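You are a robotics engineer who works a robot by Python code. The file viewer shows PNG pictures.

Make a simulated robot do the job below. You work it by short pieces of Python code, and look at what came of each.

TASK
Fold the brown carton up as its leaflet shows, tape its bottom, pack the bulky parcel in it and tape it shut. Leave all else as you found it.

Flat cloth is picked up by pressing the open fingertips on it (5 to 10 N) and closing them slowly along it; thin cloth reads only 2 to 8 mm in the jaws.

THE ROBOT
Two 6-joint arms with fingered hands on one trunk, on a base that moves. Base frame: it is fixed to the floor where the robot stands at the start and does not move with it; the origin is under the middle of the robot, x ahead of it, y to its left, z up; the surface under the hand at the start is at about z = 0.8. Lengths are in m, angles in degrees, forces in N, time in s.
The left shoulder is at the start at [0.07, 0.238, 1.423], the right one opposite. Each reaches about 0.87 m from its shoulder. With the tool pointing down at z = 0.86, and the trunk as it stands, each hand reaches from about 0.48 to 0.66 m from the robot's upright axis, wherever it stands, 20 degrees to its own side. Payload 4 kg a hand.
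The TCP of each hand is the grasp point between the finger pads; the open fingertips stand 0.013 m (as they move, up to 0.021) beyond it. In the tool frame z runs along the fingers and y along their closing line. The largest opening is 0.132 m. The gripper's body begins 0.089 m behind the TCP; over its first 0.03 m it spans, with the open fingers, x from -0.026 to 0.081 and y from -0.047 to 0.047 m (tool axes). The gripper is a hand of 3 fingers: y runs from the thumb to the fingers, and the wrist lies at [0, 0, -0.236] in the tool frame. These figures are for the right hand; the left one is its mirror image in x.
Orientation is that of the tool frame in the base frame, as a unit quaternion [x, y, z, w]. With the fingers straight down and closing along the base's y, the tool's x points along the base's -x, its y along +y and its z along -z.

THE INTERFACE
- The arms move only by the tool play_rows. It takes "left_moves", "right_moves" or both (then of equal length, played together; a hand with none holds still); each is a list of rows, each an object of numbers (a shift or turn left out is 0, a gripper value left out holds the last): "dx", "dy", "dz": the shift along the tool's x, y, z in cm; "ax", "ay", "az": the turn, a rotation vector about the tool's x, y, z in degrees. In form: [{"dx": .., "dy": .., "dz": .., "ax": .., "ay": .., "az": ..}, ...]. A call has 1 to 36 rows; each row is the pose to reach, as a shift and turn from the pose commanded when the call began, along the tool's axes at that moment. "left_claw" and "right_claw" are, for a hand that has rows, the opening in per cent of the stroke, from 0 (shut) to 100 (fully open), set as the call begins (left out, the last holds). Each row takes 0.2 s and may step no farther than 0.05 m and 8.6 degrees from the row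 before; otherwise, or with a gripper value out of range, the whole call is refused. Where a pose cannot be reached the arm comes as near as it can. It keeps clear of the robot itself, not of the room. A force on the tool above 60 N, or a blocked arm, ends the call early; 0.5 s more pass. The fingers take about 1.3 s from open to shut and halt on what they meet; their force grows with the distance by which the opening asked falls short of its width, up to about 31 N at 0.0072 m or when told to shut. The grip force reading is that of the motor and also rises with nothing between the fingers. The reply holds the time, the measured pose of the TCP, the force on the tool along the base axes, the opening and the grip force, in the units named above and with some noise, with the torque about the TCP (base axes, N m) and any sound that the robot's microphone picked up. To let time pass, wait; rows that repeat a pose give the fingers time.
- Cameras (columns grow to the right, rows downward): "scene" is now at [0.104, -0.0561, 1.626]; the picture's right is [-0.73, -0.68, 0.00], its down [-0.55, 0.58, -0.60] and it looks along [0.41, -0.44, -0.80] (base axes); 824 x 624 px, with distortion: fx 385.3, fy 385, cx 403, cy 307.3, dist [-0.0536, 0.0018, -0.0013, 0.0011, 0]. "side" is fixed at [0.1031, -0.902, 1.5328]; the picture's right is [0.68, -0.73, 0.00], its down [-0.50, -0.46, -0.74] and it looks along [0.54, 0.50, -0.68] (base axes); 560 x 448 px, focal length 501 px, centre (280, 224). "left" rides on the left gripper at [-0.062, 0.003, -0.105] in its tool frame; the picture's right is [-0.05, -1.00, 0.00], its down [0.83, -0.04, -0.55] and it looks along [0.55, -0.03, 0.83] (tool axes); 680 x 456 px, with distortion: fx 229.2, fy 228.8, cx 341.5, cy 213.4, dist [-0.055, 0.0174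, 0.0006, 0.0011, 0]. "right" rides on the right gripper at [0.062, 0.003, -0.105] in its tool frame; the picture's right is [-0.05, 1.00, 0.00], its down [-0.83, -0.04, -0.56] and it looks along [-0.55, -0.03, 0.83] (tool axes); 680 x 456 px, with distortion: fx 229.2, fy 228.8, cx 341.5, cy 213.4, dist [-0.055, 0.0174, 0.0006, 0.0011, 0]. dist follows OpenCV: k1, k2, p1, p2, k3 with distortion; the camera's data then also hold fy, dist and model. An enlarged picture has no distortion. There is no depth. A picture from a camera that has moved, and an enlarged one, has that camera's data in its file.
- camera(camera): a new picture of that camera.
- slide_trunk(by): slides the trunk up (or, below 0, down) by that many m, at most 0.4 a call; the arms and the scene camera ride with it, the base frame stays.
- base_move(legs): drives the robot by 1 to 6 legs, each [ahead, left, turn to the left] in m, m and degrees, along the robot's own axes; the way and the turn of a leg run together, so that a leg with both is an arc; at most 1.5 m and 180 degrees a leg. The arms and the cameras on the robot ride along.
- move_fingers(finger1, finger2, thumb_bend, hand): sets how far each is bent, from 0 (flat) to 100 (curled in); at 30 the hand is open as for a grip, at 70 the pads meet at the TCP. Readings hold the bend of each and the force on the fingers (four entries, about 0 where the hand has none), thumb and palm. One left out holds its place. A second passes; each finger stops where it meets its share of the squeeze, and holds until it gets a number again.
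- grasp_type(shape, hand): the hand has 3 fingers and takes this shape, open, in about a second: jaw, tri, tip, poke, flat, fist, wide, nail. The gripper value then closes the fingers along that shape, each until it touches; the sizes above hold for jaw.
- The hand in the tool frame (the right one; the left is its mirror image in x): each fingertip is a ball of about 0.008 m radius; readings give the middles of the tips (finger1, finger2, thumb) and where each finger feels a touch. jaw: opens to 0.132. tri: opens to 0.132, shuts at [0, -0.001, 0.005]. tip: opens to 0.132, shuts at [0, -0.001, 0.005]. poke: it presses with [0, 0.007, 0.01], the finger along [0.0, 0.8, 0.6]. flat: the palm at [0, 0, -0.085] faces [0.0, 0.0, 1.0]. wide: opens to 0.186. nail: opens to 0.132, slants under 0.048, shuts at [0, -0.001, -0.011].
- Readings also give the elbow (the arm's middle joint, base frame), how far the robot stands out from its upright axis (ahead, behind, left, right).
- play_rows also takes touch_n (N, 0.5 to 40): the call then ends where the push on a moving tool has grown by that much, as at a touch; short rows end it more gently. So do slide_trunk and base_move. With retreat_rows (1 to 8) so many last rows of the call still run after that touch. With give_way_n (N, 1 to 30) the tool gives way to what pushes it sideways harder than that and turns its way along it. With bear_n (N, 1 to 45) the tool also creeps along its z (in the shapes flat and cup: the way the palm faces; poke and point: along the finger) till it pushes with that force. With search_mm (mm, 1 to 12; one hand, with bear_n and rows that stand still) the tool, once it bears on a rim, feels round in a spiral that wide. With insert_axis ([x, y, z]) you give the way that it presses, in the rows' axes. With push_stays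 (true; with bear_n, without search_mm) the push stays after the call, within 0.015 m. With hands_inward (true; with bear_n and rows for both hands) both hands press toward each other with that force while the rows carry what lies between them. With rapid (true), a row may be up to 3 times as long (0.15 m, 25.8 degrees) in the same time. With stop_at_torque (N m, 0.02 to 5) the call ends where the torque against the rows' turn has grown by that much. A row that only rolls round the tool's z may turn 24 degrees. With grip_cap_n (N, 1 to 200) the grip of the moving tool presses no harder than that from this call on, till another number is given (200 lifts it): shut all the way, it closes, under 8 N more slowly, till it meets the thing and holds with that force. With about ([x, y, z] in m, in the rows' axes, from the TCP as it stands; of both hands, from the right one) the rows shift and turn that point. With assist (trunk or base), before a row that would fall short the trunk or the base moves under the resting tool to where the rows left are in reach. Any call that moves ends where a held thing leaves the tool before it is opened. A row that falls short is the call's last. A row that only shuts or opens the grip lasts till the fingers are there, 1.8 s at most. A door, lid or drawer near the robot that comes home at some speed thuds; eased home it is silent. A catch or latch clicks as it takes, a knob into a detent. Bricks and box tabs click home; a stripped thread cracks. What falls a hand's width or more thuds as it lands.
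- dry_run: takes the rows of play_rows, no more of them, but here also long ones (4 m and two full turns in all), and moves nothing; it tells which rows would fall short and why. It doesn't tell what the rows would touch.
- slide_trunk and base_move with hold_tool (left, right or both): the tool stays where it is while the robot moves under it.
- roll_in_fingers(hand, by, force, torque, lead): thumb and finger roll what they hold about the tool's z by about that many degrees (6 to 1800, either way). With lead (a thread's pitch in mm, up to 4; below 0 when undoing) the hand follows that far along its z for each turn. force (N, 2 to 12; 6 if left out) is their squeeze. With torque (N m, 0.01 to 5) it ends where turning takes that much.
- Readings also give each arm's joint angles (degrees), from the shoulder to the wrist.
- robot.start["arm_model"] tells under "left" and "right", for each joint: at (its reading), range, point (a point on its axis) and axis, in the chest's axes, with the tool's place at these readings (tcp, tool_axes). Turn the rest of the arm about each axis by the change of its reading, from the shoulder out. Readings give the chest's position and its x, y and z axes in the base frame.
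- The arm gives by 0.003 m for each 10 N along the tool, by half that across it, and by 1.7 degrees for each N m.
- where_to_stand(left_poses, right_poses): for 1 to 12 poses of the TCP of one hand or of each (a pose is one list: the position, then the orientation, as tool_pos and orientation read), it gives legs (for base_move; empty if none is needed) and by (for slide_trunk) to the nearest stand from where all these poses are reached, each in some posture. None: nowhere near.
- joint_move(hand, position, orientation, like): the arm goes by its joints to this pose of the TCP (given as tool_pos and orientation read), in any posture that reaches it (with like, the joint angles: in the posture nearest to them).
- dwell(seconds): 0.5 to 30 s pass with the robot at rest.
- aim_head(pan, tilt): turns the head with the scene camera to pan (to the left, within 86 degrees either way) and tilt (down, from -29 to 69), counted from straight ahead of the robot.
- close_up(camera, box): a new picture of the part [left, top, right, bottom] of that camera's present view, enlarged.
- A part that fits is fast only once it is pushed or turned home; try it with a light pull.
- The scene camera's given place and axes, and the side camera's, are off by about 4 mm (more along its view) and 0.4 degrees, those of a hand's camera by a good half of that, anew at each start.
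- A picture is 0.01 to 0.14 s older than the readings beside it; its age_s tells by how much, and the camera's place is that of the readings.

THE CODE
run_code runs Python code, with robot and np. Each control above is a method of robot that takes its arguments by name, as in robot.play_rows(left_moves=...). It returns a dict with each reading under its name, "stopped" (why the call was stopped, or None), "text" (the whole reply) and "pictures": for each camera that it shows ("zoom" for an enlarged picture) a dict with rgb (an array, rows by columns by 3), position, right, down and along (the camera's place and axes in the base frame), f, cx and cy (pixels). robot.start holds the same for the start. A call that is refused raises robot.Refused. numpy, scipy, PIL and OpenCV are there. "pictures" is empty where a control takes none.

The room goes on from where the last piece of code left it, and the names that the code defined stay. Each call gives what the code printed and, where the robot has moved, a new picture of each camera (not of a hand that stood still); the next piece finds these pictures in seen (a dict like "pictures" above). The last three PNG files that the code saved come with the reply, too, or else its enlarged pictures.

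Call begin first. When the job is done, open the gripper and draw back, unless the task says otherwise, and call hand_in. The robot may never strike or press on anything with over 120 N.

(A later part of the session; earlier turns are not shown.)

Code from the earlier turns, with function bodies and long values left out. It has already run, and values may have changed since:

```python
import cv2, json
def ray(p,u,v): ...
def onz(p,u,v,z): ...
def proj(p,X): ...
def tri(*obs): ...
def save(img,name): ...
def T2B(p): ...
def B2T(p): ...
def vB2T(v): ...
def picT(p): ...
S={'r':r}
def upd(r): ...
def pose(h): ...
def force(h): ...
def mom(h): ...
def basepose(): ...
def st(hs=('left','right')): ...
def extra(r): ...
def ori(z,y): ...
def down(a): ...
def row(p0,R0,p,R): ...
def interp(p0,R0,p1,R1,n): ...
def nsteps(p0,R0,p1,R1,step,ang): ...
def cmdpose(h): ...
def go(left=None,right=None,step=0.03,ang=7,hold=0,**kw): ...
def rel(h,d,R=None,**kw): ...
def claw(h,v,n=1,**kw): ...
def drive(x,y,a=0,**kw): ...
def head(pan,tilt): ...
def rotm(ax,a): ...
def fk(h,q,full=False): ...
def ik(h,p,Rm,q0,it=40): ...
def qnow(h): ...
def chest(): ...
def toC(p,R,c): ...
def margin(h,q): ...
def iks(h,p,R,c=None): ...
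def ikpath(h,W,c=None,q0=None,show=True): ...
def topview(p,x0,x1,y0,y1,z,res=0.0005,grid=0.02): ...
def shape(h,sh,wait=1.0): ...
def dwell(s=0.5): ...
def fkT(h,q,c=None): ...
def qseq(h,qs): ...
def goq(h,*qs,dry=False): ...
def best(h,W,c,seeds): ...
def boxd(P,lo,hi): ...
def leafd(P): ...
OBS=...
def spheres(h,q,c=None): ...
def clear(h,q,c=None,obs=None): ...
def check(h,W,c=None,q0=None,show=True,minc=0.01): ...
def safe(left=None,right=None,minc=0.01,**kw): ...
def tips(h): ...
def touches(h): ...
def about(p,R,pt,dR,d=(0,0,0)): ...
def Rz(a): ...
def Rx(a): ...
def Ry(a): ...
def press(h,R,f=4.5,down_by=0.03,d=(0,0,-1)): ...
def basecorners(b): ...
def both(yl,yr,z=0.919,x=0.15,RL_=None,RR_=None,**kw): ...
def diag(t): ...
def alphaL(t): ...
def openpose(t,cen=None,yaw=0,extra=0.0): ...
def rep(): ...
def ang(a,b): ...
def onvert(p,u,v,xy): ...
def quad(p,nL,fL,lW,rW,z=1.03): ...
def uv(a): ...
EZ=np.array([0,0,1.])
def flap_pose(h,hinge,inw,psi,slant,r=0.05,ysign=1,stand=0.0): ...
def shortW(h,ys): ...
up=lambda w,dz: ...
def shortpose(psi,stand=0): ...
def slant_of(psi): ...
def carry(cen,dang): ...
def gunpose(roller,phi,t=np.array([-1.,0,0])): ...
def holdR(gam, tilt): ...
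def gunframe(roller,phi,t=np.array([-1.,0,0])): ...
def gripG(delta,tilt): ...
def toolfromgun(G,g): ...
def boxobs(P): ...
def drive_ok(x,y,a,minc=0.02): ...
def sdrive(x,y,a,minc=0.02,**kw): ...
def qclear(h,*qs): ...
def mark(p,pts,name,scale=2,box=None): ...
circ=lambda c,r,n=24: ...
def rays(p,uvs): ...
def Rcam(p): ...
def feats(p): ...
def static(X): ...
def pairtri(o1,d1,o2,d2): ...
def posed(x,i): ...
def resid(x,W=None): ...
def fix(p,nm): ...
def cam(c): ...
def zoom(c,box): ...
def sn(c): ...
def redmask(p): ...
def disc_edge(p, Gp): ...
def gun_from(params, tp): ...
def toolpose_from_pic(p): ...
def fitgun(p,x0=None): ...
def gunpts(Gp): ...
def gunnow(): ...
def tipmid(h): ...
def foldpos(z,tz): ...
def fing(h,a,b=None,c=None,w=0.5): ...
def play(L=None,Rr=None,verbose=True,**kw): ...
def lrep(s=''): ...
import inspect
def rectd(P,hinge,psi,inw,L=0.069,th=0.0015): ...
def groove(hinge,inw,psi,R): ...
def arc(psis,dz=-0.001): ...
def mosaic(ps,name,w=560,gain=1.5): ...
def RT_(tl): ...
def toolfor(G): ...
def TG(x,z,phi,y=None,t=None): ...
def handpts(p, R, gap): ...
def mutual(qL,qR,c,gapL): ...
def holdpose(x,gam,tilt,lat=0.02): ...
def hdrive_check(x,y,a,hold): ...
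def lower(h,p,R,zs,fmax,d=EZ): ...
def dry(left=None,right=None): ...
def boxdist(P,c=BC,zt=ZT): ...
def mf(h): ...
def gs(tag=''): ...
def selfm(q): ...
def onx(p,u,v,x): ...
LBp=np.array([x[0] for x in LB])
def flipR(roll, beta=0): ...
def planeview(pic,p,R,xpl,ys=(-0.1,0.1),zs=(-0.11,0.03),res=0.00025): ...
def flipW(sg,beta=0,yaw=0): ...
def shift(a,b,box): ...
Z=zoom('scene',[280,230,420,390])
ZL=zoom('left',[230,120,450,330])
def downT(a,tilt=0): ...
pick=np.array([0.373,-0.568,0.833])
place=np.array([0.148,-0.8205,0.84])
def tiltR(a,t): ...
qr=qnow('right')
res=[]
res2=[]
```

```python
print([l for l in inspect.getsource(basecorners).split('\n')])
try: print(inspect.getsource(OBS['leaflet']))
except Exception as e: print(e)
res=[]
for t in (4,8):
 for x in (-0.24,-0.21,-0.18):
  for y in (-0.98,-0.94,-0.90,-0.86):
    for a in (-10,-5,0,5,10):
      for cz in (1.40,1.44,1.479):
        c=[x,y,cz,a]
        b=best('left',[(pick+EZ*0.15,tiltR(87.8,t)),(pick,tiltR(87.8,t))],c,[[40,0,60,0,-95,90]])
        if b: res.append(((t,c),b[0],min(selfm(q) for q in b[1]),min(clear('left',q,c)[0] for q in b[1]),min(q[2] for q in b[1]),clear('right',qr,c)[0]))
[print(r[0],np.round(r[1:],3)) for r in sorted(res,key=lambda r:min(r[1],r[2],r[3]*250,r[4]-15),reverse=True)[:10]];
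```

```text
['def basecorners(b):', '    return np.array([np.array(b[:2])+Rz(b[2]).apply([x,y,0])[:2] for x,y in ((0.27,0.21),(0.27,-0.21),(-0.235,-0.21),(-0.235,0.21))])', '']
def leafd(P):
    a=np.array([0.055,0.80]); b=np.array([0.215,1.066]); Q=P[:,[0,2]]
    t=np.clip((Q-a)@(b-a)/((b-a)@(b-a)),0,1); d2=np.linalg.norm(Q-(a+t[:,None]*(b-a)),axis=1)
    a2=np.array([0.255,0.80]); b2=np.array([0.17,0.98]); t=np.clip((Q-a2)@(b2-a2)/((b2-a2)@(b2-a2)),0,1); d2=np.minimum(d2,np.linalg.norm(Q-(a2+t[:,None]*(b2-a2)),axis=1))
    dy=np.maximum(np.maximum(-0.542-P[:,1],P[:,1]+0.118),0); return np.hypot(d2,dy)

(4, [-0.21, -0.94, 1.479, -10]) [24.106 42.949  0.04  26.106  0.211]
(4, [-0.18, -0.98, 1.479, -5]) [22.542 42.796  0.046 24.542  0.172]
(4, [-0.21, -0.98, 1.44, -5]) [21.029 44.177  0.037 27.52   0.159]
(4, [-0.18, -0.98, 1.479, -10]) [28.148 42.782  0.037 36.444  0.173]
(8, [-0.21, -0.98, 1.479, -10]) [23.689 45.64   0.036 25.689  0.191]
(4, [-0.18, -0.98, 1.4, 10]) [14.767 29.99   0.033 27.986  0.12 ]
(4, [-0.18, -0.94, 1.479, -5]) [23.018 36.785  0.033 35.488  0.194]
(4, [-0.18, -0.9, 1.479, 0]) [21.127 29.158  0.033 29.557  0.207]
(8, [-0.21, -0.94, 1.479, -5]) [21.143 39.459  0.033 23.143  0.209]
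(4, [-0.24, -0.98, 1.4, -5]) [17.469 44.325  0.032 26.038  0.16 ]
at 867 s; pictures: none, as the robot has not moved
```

```python
BC=np.array([0.147,-0.8202,0.896])
def boxdist(P,zt=0.968): return boxd(P,[BC[0]-0.115,BC[1]-0.073,0.8],[BC[0]+0.115,BC[1]+0.073,zt])
qA=[-12,10,112,5,-30,90]; qB=[22,4,100,0,-100,90]
seq=qseq('left',[qA,qB]); P=np.array([p for p,R in seq]); print(P[::5].round(3),P[-1].round(3))
dmin=min(boxdist(handpts(p,R,0.132)).min() for p,R in seq); print(dmin,qclear('left',qA,qB))
assert dmin>0.04
goq('left',qA,qB)
print(basecorners([-0.21,-0.94,0]).round(2),basecorners([-0.21,-0.94,-10]).round(2))
hdrive_check(-0.21,-0.94,-10,[]); hdrive_check(-0.36,-1.0,-10,[])
```

```text
[[-0.028 -0.828  1.023]
 [ 0.018 -0.843  1.051]
 [ 0.047 -0.853  1.085]
 [ 0.066 -0.852  1.099]
 [ 0.084 -0.847  1.087]
 [ 0.087 -0.847  1.091]
 [ 0.077 -0.852  1.112]] [ 0.073 -0.853  1.118]
0.06377311819367049 (0.226, 'table')
 L p[ 0.0733 -0.8541  1.1184] z[ 0.38  0.06 -0.92] y[-0.02  1.    0.06] F[-0.2  0.1  0. ] M[-0.02  0.02 -0.01] gap 0.1319 g 0.0 ff [0.1, 0.1, 0.0, 0.0, 0.0, 0.0] q[21.4, 3.9, 0.0, 101.1, 0.3, -99.8, 89.8]
  t 874.2 base [-0.52  -1.121 -0.5  ] chest z 1.479 stopped: None ['right_touch: [[0.0093, 0.0528, 0.0057], [-0.0112, 0.053, 0.0047], [-0.0016, -0.0517, 0.0053]]', "left joints allow a turn about the tool's z of: [260.0, -80.0]"]
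[[ 0.06 -0.73]
 [ 0.06 -1.15]
 [-0.44 -1.15]
 [-0.44 -0.73]] [[ 0.09 -0.78]
 [ 0.02 -1.19]
 [-0.48 -1.11]
 [-0.4  -0.69]]
{'left': [0.191, 15.2, 0.0], 'right': [0.2, 22.5, 0.0]} {'left': [21.0, 4.0, 101.0, 0.0, -100.0, 90.0], 'right': [-27.0, 54.0, 104.0, 142.0, -52.0, -72.0]}
{'left': [0.214, 15.2, 0.0], 'right': [0.262, 22.5, 0.0]} {'left': [21.0, 4.0, 101.0, 0.0, -100.0, 90.0], 'right': [-27.0, 54.0, 104.0, 142.0, -52.0, -72.0]}
at 874 s; pictures: scene, left, side
```

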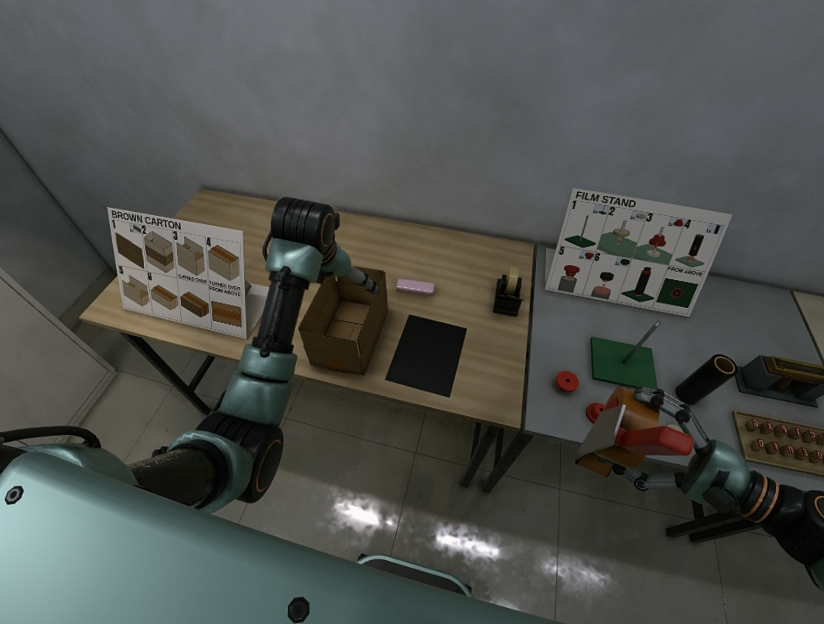

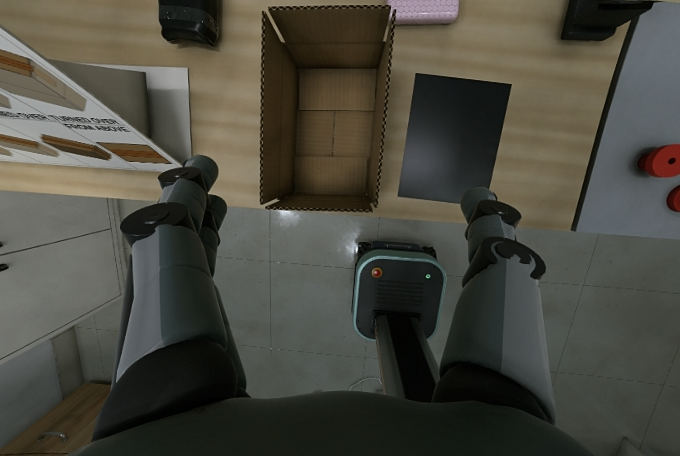

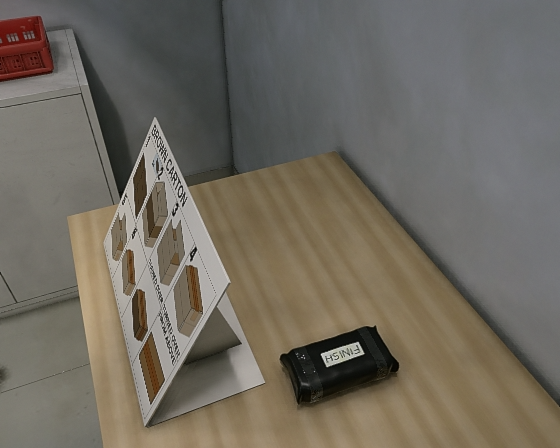

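```python
drive(-0.21,-0.94,-10)
RP=tiltR(87.8,6)
W=[(np.array([0.373,-0.62,1.03]),tiltR(87.8,10)),(pick+EZ*0.09,RP)]
r=dry(left=W+[(pick,RP)]); assert 'every row' in r['text']
safe(left=W,left_claw=88,hold=2)
L1=cam('left')
mark(L1,[pick+Rz(-2.2).apply([a,b,-0.008]) for a in (-0.06,0,0.06) for b in (-0.0425,0.0425)]+list(LBp),'a.png',scale=2,box=[150,0,530,330])
```

```text
L p[ 0.4176 -0.7723  1.1182] z[ 0.39 -0.   -0.92] y[0.15 0.99 0.06] F[-0.4 -1.  -0.4] M[ 0.01 -0.04  0.01] gap 0.1319 g 0.0 ff [0.1, 0.0, 0.0, 0.0, 0.0, 0.0] q[21.5, 3.8, 0.0, 101.0, 0.1, -100.1, 89.7]
 R p[ 0.1498 -1.256   1.1393] z[ 0.57  0.81 -0.17] y[ 0.54 -0.21  0.81] F[-0.2 -0.4 -4.6] M[-0.04 -0.04 -0.02] gap 0.0966 g 31.2 ff [11.8, 15.3, 0.0, 0.1, 29.7, 0.1] q[-27.0, 53.9, 0.0, 103.9, 141.3, -51.8, -71.4]
  t 877.4 base [-0.206 -0.939 -9.8  ] chest z 1.4799 stopped: None ['right_touch: [[0.0102, 0.0534, 0.0065], [-0.011, 0.0527, 0.0054], [-0.0012, -0.0519, 0.0045]]']
DRY: every row is in reach
left fingertips at the last pose, as now bent (base frame): [[0.539, -0.611, 0.829], [0.517, -0.6, 0.827], [0.461, -0.739, 0.829]]
    l [ 0.373 -0.62   1.03 ] q [ 13.  29.  90.  28. -93.  97.] err 0.000 mg 15 jump 3 clear (0.126, 'leaflet')
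    l [ 0.373 -0.568  0.923] q [ 17.  28.  64.  27. -78.  86.] err 0.000 mg 24 jump 5 clear (0.065, 'leaflet')
 L p[ 0.3753 -0.5676  0.9235] z[ 0.1  -0.01 -0.99] y[ 0.04  1.   -0.  ] F[0.6 0.1 0.2] M[-0.01 -0.02  0.01] gap 0.1161 g 0.1 ff [0.1, 0.0, 0.1, 0.0, 0.0, 0.0] q[17.7, 27.7, 0.0, 63.8, 27.0, -78.3, 85.5]
  t 881.1 base [-0.206 -0.939 -9.8  ] chest z 1.4799 stopped: None ['left_mean force: [0.06, -0.02, -0.01]', 'right_mean force: [0.04, 0.14, -4.1]', 'right_touch: [[0.0094, 0.0531, 0.0059], [-0.011, 0.0533, 0.0052], [-0.0008, -0.0523, 0.0051]]', "left joints allow a turn about the tool's z of: [250.0, -80.0]"]
at 881 s; pictures: scene, right, left, side, a.png
```

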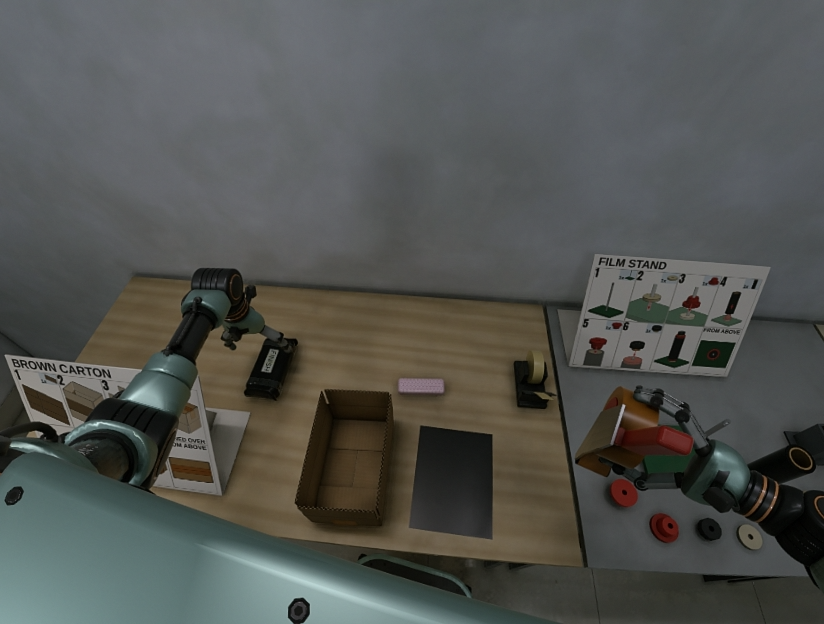

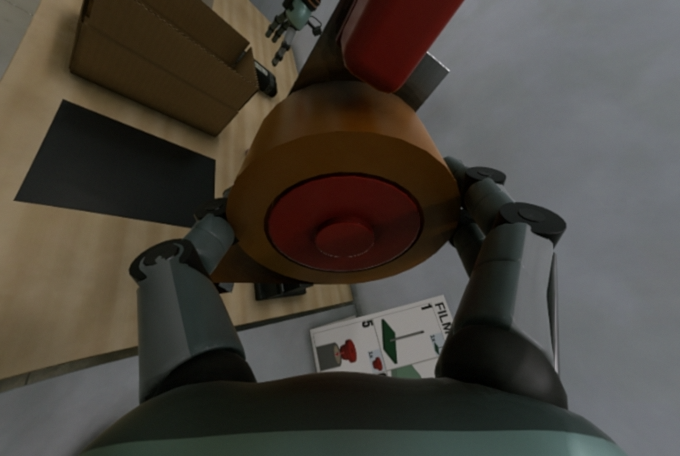

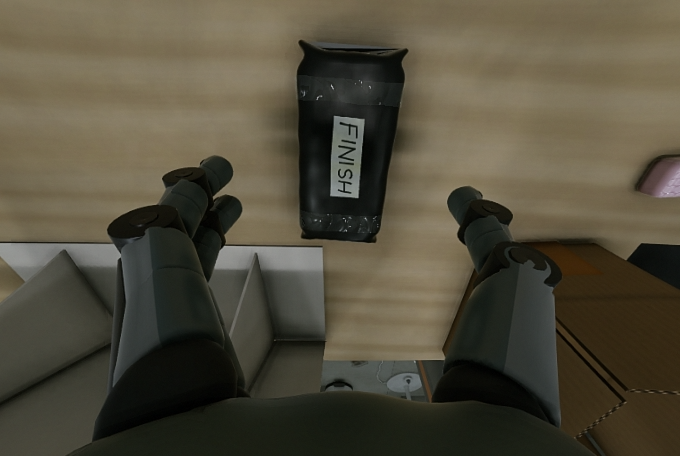

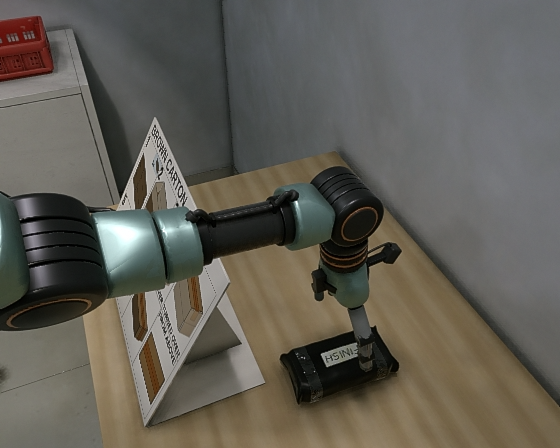

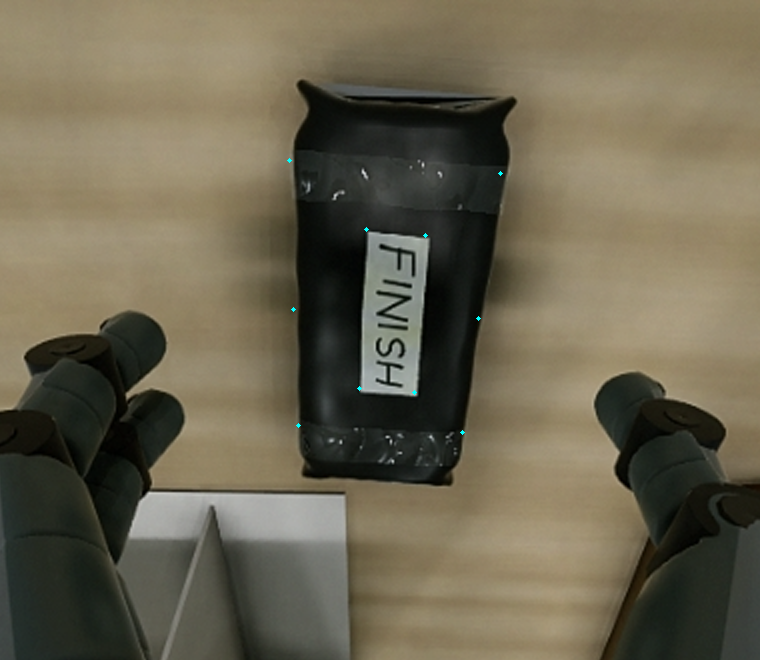

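```python
pick=np.array([0.374,-0.5695,0.833])
safe(left=(pick,RP),step=0.012,hold=2)
go(left=(pick,RP),left_claw=0,grip_cap_n=20,hold=8); print(S['r'].get('left_touch'),S['r']['left_fingertips'])
La=cam('left')
go(left=(pick+EZ*0.02,RP),step=0.004,hold=4); Lb=cam('left'); print(shift(La,Lb,(300,120,390,260)),mf('left').round(2),mom('left').round(3))
```

```text
l [ 0.374 -0.57   0.833] q [ 28.  22.  33.  23. -58.  76.] err 0.000 mg 31 jump 9 clear (0.032, 'leaflet')
 L p[ 0.3731 -0.5696  0.8321] z[ 0.11  0.   -0.99] y[0.04 1.   0.01] F[-1.1 -0.   0.4] M[-0.    0.01  0.01] gap 0.1154 g 0.1 ff [0.0, 0.1, 0.0, 0.0, 0.5, 0.0] q[26.6, 21.8, 0.0, 35.0, 22.7, -58.9, 77.3]
  t 883.5 base [-0.206 -0.939 -9.8  ] chest z 1.4799 stopped: None ['left_mean force: [-0.31, -0.61, 0.03]', 'left_touch: [-, -, [0.0027, -0.0582, 0.0075]]', 'right_mean force: [0.03, -0.02, -4.3]', 'right_touch: [[0.0096, 0.0531, 0.0061], [-0.0114, 0.0531, 0.0057], [-0.0015, -0.0514, 0.0047]]', "left joints allow a turn about the tool's z of: [250.0, -90.0]"]
 L p[ 0.373  -0.5696  0.8329] z[ 0.11 -0.01 -0.99] y[ 0.04  1.   -0.  ] F[0.3 0.6 1.5] M[-0.03  0.04  0.01] gap 0.0753 g 0.2 ff [0.1, 0.0, 0.0, 0.0, 0.0, 0.0] q[27.1, 22.0, 0.0, 34.2, 23.3, -58.8, 76.7]
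  t 885.8 base [-0.206 -0.939 -9.8  ] chest z 1.4799 stopped: None ['left_mean force: [0.08, -0.19, -0.03]', 'right_mean force: [-0.09, -0.07, -4.19]', 'right_touch: [[0.0103, 0.0525, 0.0062], [-0.0105, 0.0538, 0.005], [-0.0005, -0.0528, 0.0046]]', "left joints allow a turn about the tool's z of: [240.0, -90.0]"]
None [[-0.0122, 0.0378, 0.0046], [0.0113, 0.0356, 0.0051], [0.0005, -0.0667, 0.0038]]
 L p[ 0.3741 -0.5687  0.8537] z[ 0.11 -0.01 -0.99] y[ 0.04  1.   -0.  ] F[ 0.1 -1.2  0.5] M[0.   0.02 0.05] gap 0.0433 g 0.0 ff [0.0, 0.2, 0.0, 0.0, 0.2, 0.0] q[23.3, 23.2, 0.0, 43.9, 23.9, -64.5, 79.5]
  t 888.8 base [-0.206 -0.939 -9.8  ] chest z 1.4799 stopped: None ['left_mean force: [0.01, -0.15, 0.0]', 'right_mean force: [-0.09, 0.12, -3.87]', 'right_touch: [[0.0097, 0.0538, 0.0065], [-0.0115, 0.0524, 0.0046], [-0.0009, -0.0523, 0.005]]', "left joints allow a turn about the tool's z of: [250.0, -90.0]"]
(6, -13, 0.83) [ 0.07 -0.13  0.  ] [0.001 0.022 0.05 ]
at 889 s; pictures: scene, left, side
```

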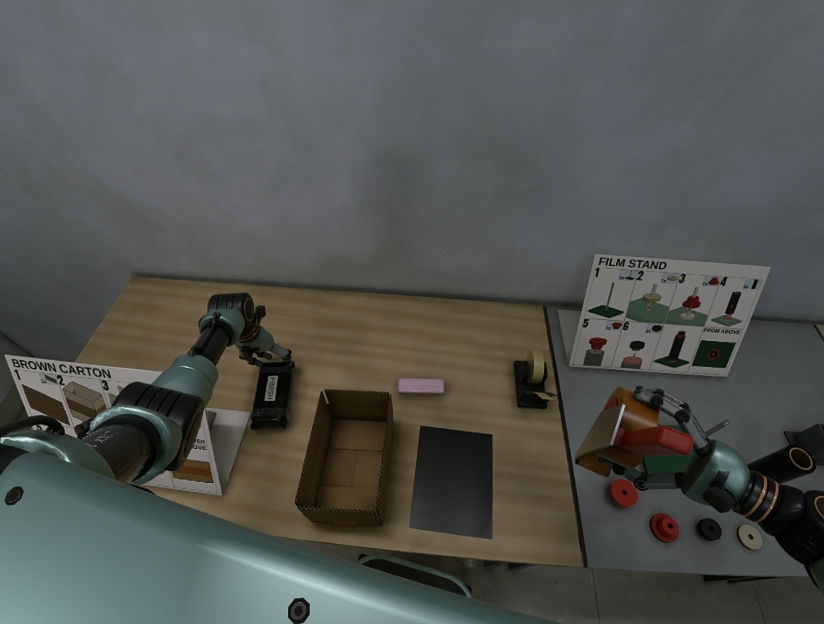

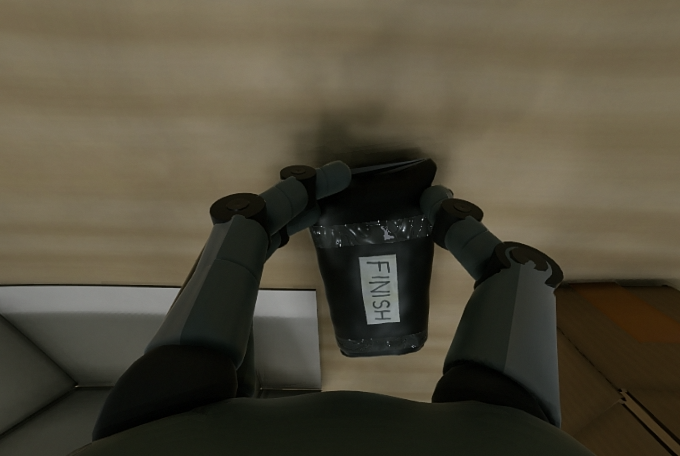

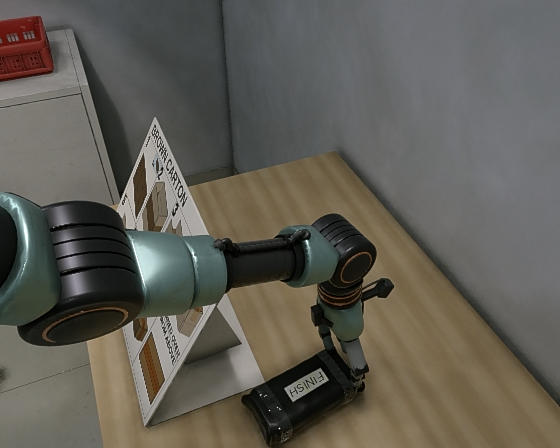

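```python
save(np.clip(La['rgb']*1.5,0,255).astype('u1'),'c.png')
safe(left=(pick+EZ*0.06,RP),step=0.01,hold=1,verbose=False)
safe(left=(np.array([0.35,-0.60,0.95]),RP),left_claw=95,step=0.015,hold=5)
PA=zoom('left',[240,90,440,320]); PB=zoom('side',[225,335,385,448])
save(np.clip(PA['rgb']*2.0,0,255).astype('u1'),'a.png'); save(np.clip(PB['rgb']*2.0,0,255).astype('u1'),'b.png')
```

```text
l [ 0.374 -0.57   0.893] q [ 19.  26.  56.  25. -73.  83.] err 0.000 mg 42 jump 7 clear (0.042, 'leaflet')
    l [ 0.35 -0.6   0.95] q [ 11.  28.  79.  27. -85.  92.] err 0.000 mg 30 jump 7 clear (0.058, 'leaflet')
 L p[ 0.3477 -0.6002  0.952 ] z[ 0.11 -0.   -0.99] y[0.04 1.   0.  ] F[-0.5  0.9  0.2] M[ 0.03 -0.03  0.01] gap 0.1249 g 0.2 ff [0.0, 0.0, 0.0, 0.0, 0.0, 0.1] q[10.7, 27.6, 0.0, 79.5, 26.7, -85.2, 92.4]
  t 892.7 base [-0.206 -0.939 -9.8  ] chest z 1.4799 stopped: None ['left_mean force: [-0.08, 0.16, 0.26]', 'right_mean force: [0.03, -0.07, -4.52]', 'right_touch: [[0.0097, 0.0528, 0.0064], [-0.011, 0.0532, 0.0044], [-0.0013, -0.0518, 0.0055]]', "left joints allow a turn about the tool's z of: [260.0, -80.0]"]
at 893 s; pictures: scene, left, side, c.png, a.png, b.png
```

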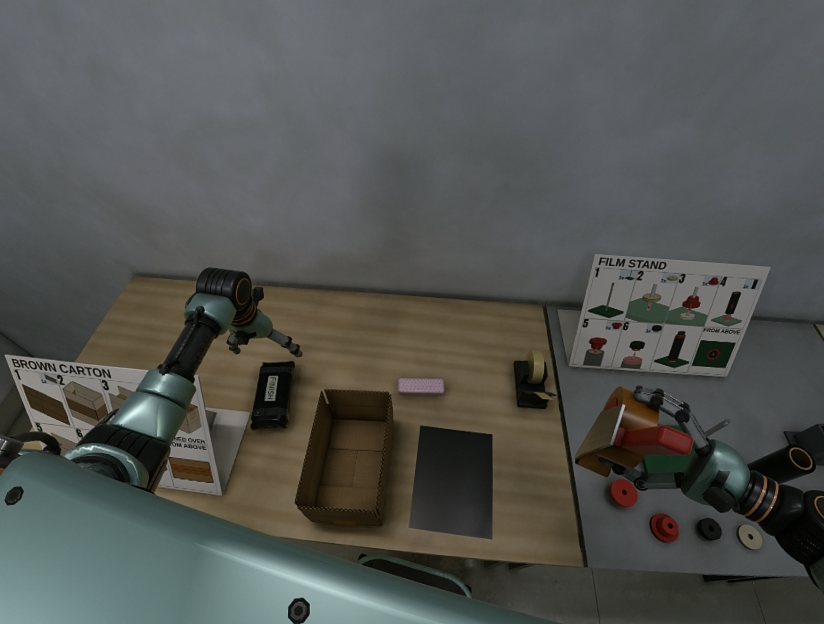

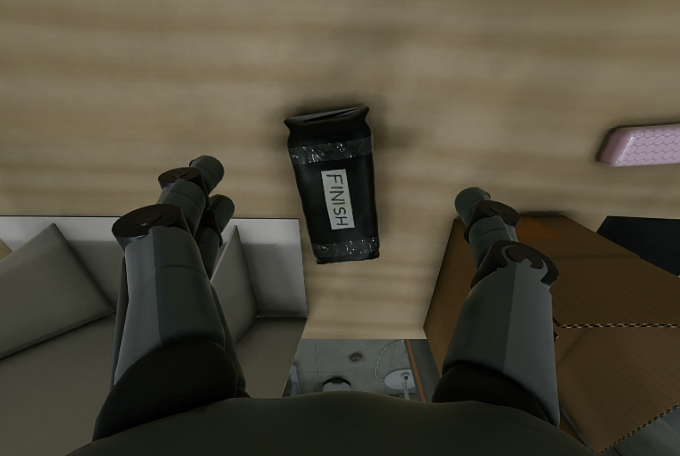

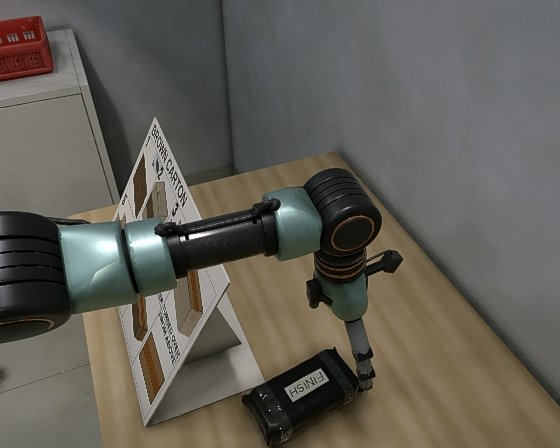

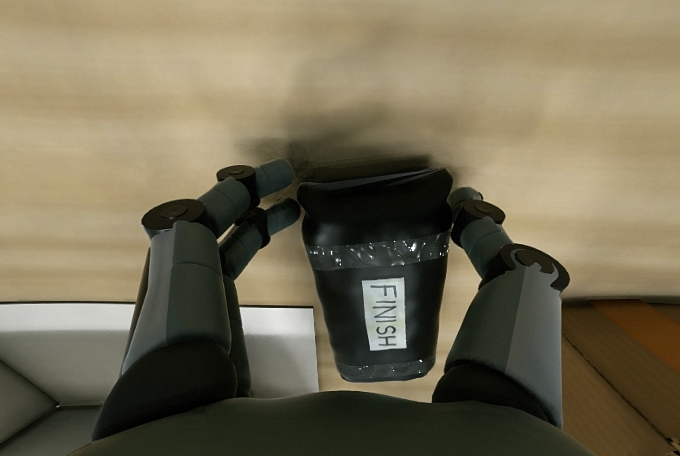

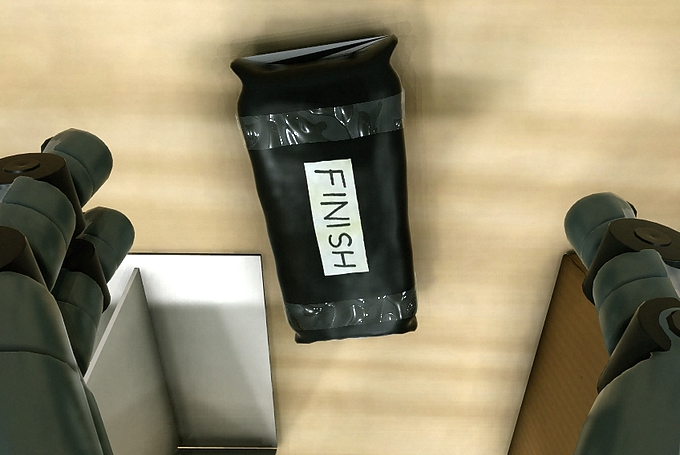

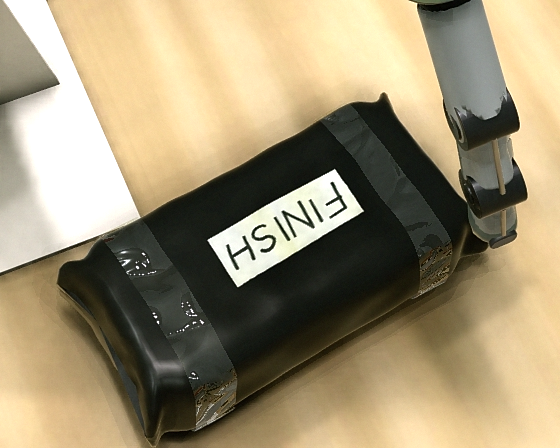

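```python
LB=[tri((PA,*a),(PB,*b)) for a,b in (((304,163),(335,169)),((350,159),(363,211)),((368,271),(238,287)),((325,275),(207,241)))]
for x in LB: print(x[0].round(4),x[1])
LBp=np.array([x[0] for x in LB]); PC=LBp.mean(0); d=(LBp[0]+LBp[1]-LBp[2]-LBp[3]); PYAW=np.degrees(np.arctan2(d[1],d[0])); print(PC,PYAW)
pick=np.r_[PC[:2]+Rz(PYAW).apply([-0.003,0.0005,0])[:2],0.833]
print(pick, onz(PA,261,255,0.802))
for t in (0,6):
    RP=tiltR(90+PYAW,t); check('left',[(pick+EZ*0.07,RP),(pick,RP)])
dry(left=[(pick+EZ*0.07,RP),(pick,RP)])
```

```text
[ 0.3326 -0.5806  0.8482] [0.001, 0.001]
[ 0.3348 -0.6032  0.8478] [0.001, 0.001]
[ 0.2712 -0.6146  0.8489] [0.0013, 0.0013]
[ 0.2677 -0.5904  0.8482] [0.0011, 0.0011]
[ 0.3016 -0.5972  0.8483] 9.391682529550762
[ 0.2986 -0.5972  0.833 ] [ 0.2538 -0.5449  0.802 ]
    l [ 0.299 -0.597  0.903] q [  7.  26.  76.  26. -84. 103.] err 0.000 mg 30 jump 3 clear (0.051, 'leaflet')
    l [ 0.299 -0.597  0.833] q [ 11.  22.  58.  22. -72.  97.] err 0.000 mg 34 jump 5 clear (0.02, 'leaflet')
    l [ 0.299 -0.597  0.903] q [  1.  27.  82.  26. -79. 106.] err 0.000 mg 31 jump 3 clear (0.049, 'leaflet')
    l [ 0.299 -0.597  0.833] q [  6.  22.  65.  22. -67. 100.] err 0.000 mg 39 jump 5 clear (0.017, 'leaflet')
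DRY: every row is in reach
left fingertips at the last pose, as now bent (base frame): [[0.445, -0.602, 0.828], [0.422, -0.597, 0.826], [0.397, -0.738, 0.828]]
at 893 s; pictures: scene, side
```

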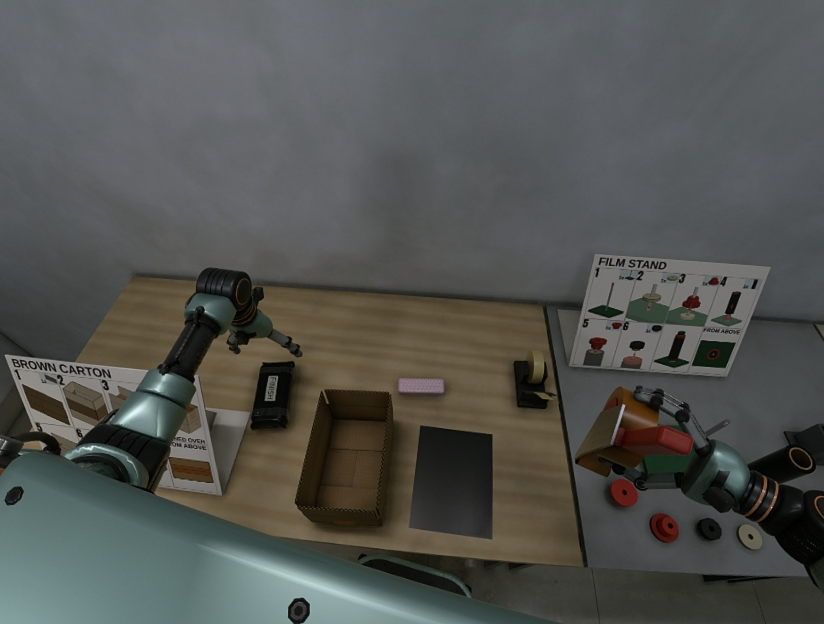

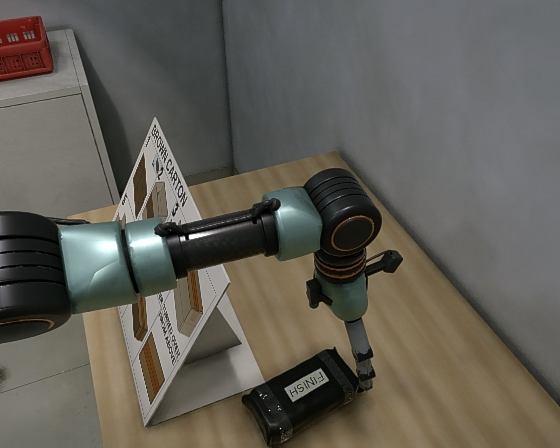

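```python
res=[]
for t in (0,5):
 for x in (-0.32,-0.28,-0.24,-0.20):
  for y in (-1.06,-1.02,-0.98,-0.94):
    for a in (-15,-10,-5,0):
        c=[x,y,1.479,a]; cs=basecorners([x,y,a])
        if cs[1][0]>0.0 and cs[1][1]<-1.2: continue
        b=best('left',[(pick+EZ*0.18,tiltR(90+PYAW,t)),(pick,tiltR(90+PYAW,t))],c,[[20,20,60,20,-85,90]])
        if b: res.append(((t,c),b[0],min(selfm(q) for q in b[1]),min(clear('left',q,c)[0] for q in b[1]),min(q[2] for q in b[1]),clear('right',qr,c)[0]))
[print(r[0],np.round(r[1:],3)) for r in sorted(res,key=lambda r:min(r[1],r[2],r[3]*200,r[4]-15),reverse=True)[:8]];
```

```text
(0, [-0.24, -1.06, 1.479, -15]) [25.337 50.71   0.042 27.337  0.191]
(0, [-0.24, -1.02, 1.479, -10]) [21.174 44.465  0.037 32.888  0.199]
(0, [-0.28, -0.98, 1.479, -15]) [21.665 46.84   0.036 26.312  0.261]
(0, [-0.28, -0.94, 1.479, -10]) [15.956 41.675  0.034 22.769  0.257]
(0, [-0.24, -1.02, 1.479, -15]) [28.267 45.046  0.034 40.477  0.213]
(0, [-0.24, -0.94, 1.479, 0]) [12.588 31.718  0.033 26.213  0.215]
(0, [-0.2, -0.98, 1.479, 0]) [12.046 31.566  0.032 44.069  0.177]
(0, [-0.24, -0.98, 1.479, -10]) [18.049 39.324  0.031 41.833  0.211]
at 893 s; pictures: none, as the robot has not moved
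```

```python
assert hdrive_check(-0.27,-0.99,-15,['left'])
drive(-0.27,-0.99,-15,hold_tool='left')
RP=tiltR(90+PYAW,3)
r=dry(left=[(pick+EZ*0.07,RP),(pick,RP)]); assert 'every row' in r['text']
safe(left=[(pick+EZ*0.09,RP),(pick+EZ*0.04,RP)],left_claw=88,step=0.012,hold=3)
L1=cam('left')
mark(L1,[pick+Rz(PYAW).apply([a,b,-0.008]) for a in (-0.06,0,0.06) for b in (-0.0425,0.0425)]+list(LBp),'a.png',scale=2,box=[150,0,530,330])
```

```text
{'left': [0.073, 29.572, 0.0], 'right': [0.21, 22.7, 0.0]} {'left': [18.0, 36.0, 61.0, 34.0, -78.0, 86.0], 'right': [-27.0, 54.0, 104.0, 141.0, -52.0, -71.0]}
 L p[ 0.3501 -0.5995  0.9513] z[ 0.1  -0.   -0.99] y[0.04 1.   0.  ] F[ 0.2 -0.8 -0.5] M[0.02 0.01 0.02] gap 0.1249 g 0.1 ff [0.0, 0.0, 0.1, 0.1, 0.0, 0.0] q[19.1, 35.9, 0.0, 59.7, 34.5, -78.1, 85.2]
 R p[ 0.0556 -1.3371  1.1384] z[ 0.64  0.75 -0.17] y[ 0.52 -0.26  0.81] F[ 0.2 -0.1 -4.1] M[-0.03 -0.    0.03] gap 0.0966 g 31.4 ff [11.9, 15.9, 0.0, 0.0, 30.0, 0.0] q[-26.9, 53.9, 0.0, 103.8, 141.3, -51.9, -71.3]
  t 896.0 base [ -0.27   -0.997 -14.6  ] chest z 1.4793 stopped: None ['right_touch: [[0.0096, 0.0526, 0.0061], [-0.0105, 0.0527, 0.0053], [-0.0014, -0.0523, 0.0045]]']
DRY: every row is in reach
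left fingertips at the last pose, as now bent (base frame): [[0.444, -0.602, 0.828], [0.42, -0.597, 0.827], [0.395, -0.737, 0.829]]
    l [ 0.299 -0.597  0.923] q [ 11.  36.  66.  36. -78. 100.] err 0.000 mg 37 jump 5 clear (0.048, 'leaflet')
    l [ 0.299 -0.597  0.873] q [ 15.  32.  53.  32. -70.  95.] err 0.000 mg 39 jump 5 clear (0.042, 'leaflet')
 L p[ 0.298  -0.5965  0.8726] z[ 0.05  0.01 -1.  ] y[-0.16  0.99 -0.  ] F[ 0.3 -0.2  1. ] M[ 0.01 -0.02 -0.02] gap 0.1148 g 0.0 ff [0.0, 0.0, 0.1, 0.1, 0.1, 0.1] q[14.4, 32.5, 0.0, 53.3, 32.7, -70.2, 94.6]
  t 898.7 base [ -0.27   -0.997 -14.6  ] chest z 1.4793 stopped: None ['left_mean force: [0.17, -0.09, 0.0]', 'right_mean force: [-0.07, 0.12, -3.85]', 'right_touch: [[0.0096, 0.0531, 0.0066], [-0.011, 0.0535, 0.0051], [-0.0002, -0.0514, 0.005]]', "left joints allow a turn about the tool's z of: [260.0, -70.0]"]
at 899 s; pictures: scene, right, left, side, a.png
```

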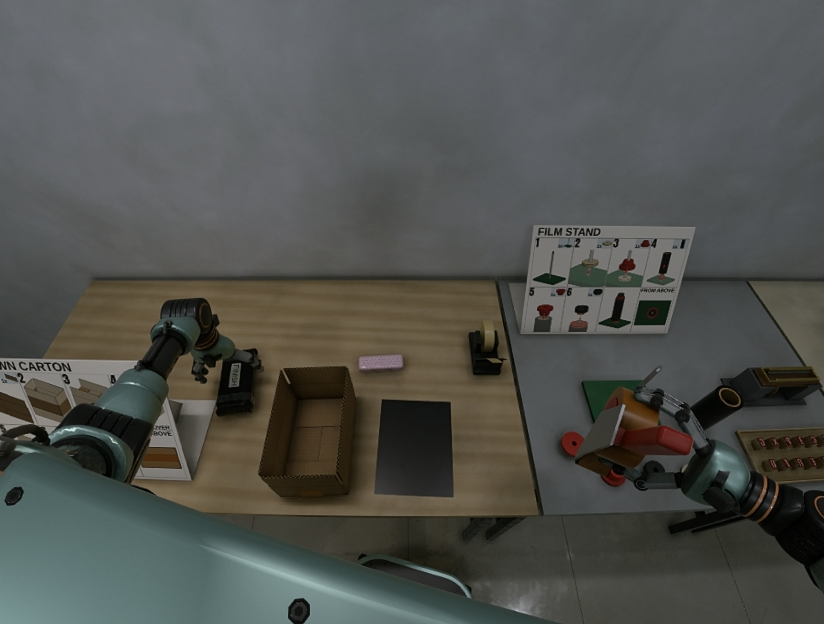

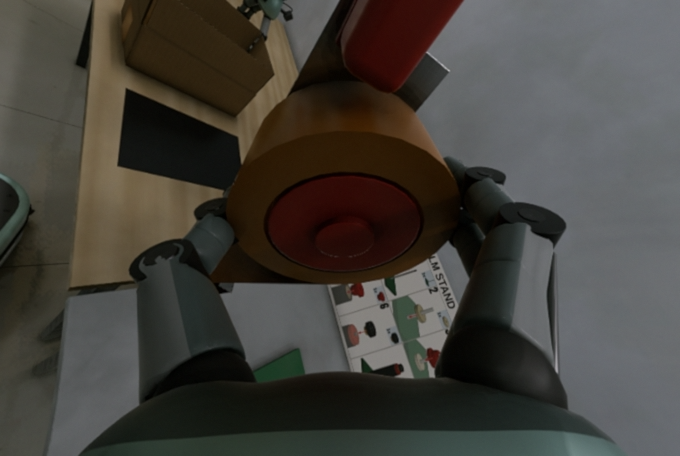

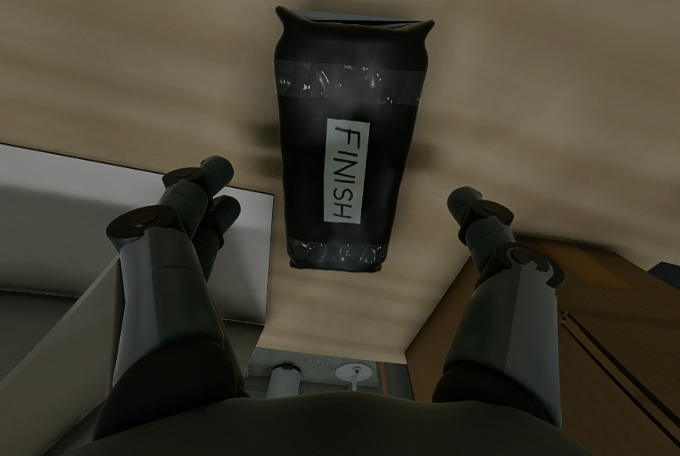

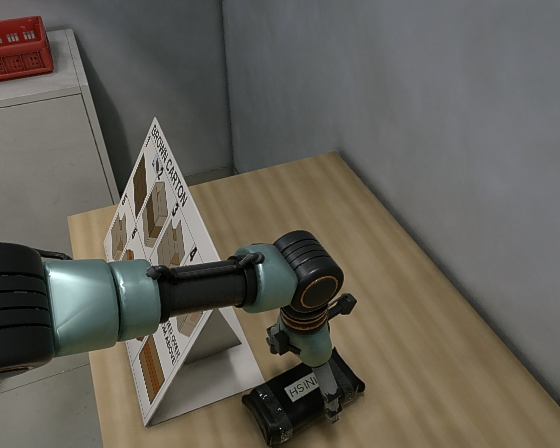

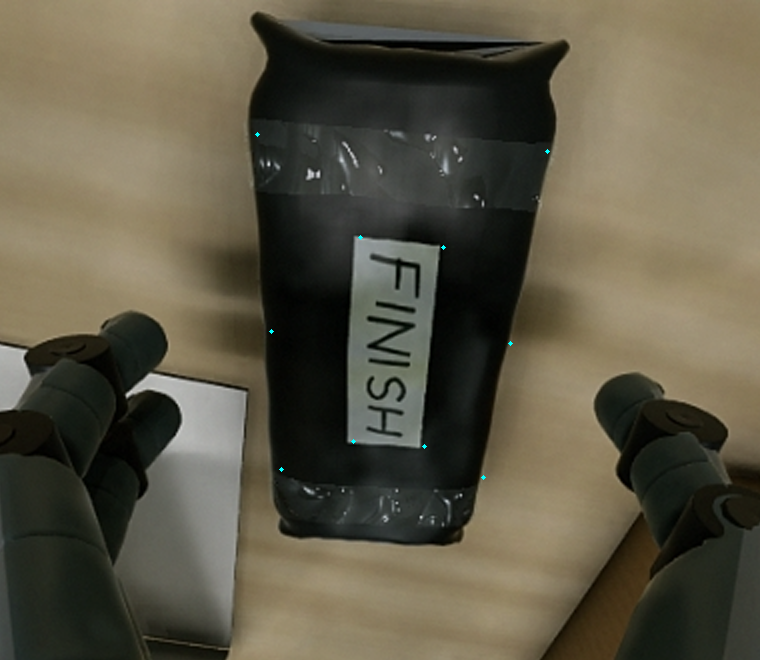

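```python
pick=pick+np.array([0,0.001,0])
go(left=(pick,RP),step=0.005,hold=2); print(S['r'].get('left_touch'))
def labelc(p):
    g=cv2.cvtColor(p['rgb'],cv2.COLOR_RGB2GRAY); u,v=proj(p,LBp.mean(0))[0].astype(int)
    roi=g[v-60:v+60,u-35:u+35]; m=roi>0.6*np.percentile(roi,97); ys,xs=np.nonzero(m)
    return np.array([xs.mean()-35,ys.mean()-60]).round(1),m.mean().round(2)
L1=cam('left'); off=labelc(L1); print(off)
assert np.abs(off[0]).max()<10 and off[1]>0.2 and not S['r'].get('left_touch')
go(left=(pick,RP),left_claw=0,grip_cap_n=20,hold=8); print(S['r'].get('left_touch'),S['r']['left_fingertips'])
assert S['r']['left_grasp_force']>10
La=cam('left')
go(left=(pick+EZ*0.02,RP),step=0.004,hold=4); Lb=cam('left'); print(shift(La,Lb,(300,120,390,260)),mf('left').round(2),mom('left').round(3))
```

```text
L p[ 0.2982 -0.5965  0.8338] z[ 0.05  0.01 -1.  ] y[-0.16  0.99 -0.  ] F[-1.3 -0.   0.4] M[ 0.02  0.01 -0.02] gap 0.1148 g 0.1 ff [0.2, 0.0, 0.1, 0.1, 0.1, 0.1] q[20.7, 29.1, 0.0, 38.0, 30.4, -61.8, 89.0]
  t 901.0 base [ -0.27   -0.997 -14.6  ] chest z 1.4793 stopped: None ['left_mean force: [-0.08, -0.68, -0.43]', 'right_mean force: [-0.07, -0.12, -3.94]', 'right_touch: [[0.01, 0.0529, 0.006], [-0.0115, 0.0528, 0.0046], [-0.0008, -0.0521, 0.005]]', "left joints allow a turn about the tool's z of: [260.0, -80.0]"]
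None
(array([-2. , -3.6]), np.float64(0.58))
 L p[ 0.2979 -0.5962  0.8333] z[ 0.05  0.01 -1.  ] y[-0.16  0.99 -0.  ] F[-0.   0.5  0.6] M[ 0.02  0.03 -0.01] gap 0.0736 g 20.5 ff [7.3, 8.2, 0.0, 0.0, 14.8, 0.0] q[20.9, 29.1, 0.0, 37.4, 30.4, -61.5, 88.7]
  t 903.3 base [ -0.27   -0.997 -14.6  ] chest z 1.4793 stopped: None ['left_mean force: [0.03, 0.45, -0.02]', 'left_touch: [[-0.0105, 0.0382, 0.0065], [0.0115, 0.0384, 0.0063], [0.0001, -0.0422, 0.006]]', 'right_mean force: [-0.06, 0.09, -4.17]', 'right_touch: [[0.0095, 0.0526, 0.0053], [-0.0112, 0.0525, 0.0042], [-0.0009, -0.0517, 0.0048]]', "left joints allow a turn about the tool's z of: [260.0, -80.0]"]
[[-0.0105, 0.0382, 0.0065], [0.0115, 0.0384, 0.0063], [0.0001, -0.0422, 0.006]] [[-0.0122, 0.0424, 0.0049], [0.0122, 0.044, 0.0039], [-0.0001, -0.0481, 0.0033]]
 L p[ 0.2991 -0.5967  0.8509] z[ 0.06  0.01 -1.  ] y[-0.17  0.99  0.  ] F[-0.  -0.1 -2.6] M[-0.04  0.   -0.02] gap 0.0731 g 19.7 ff [8.9, 8.8, 0.0, 0.1, 17.5, 0.1] q[16.9, 30.7, 0.0, 46.6, 31.4, -65.8, 92.6]
  t 905.2 base [ -0.27   -0.997 -14.6  ] chest z 1.4799 stopped: None ['left_mean force: [0.01, -0.02, -2.7]', 'left_touch: [[-0.0108, 0.0382, 0.0081], [0.0121, 0.0378, 0.0073], [-0.0001, -0.0429, 0.0067]]', 'right_mean force: [-0.16, 0.04, -4.13]', 'right_touch: [[0.0099, 0.0524, 0.0051], [-0.0114, 0.0522, 0.0048], [-0.0007, -0.0522, 0.0055]]', "left joints allow a turn about the tool's z of: [260.0, -80.0]"]
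(0, 0, 0.98) [ 0.02 -0.01 -2.7 ] [-0.045  0.002 -0.02 ]
at 905 s; pictures: scene, left, side
```

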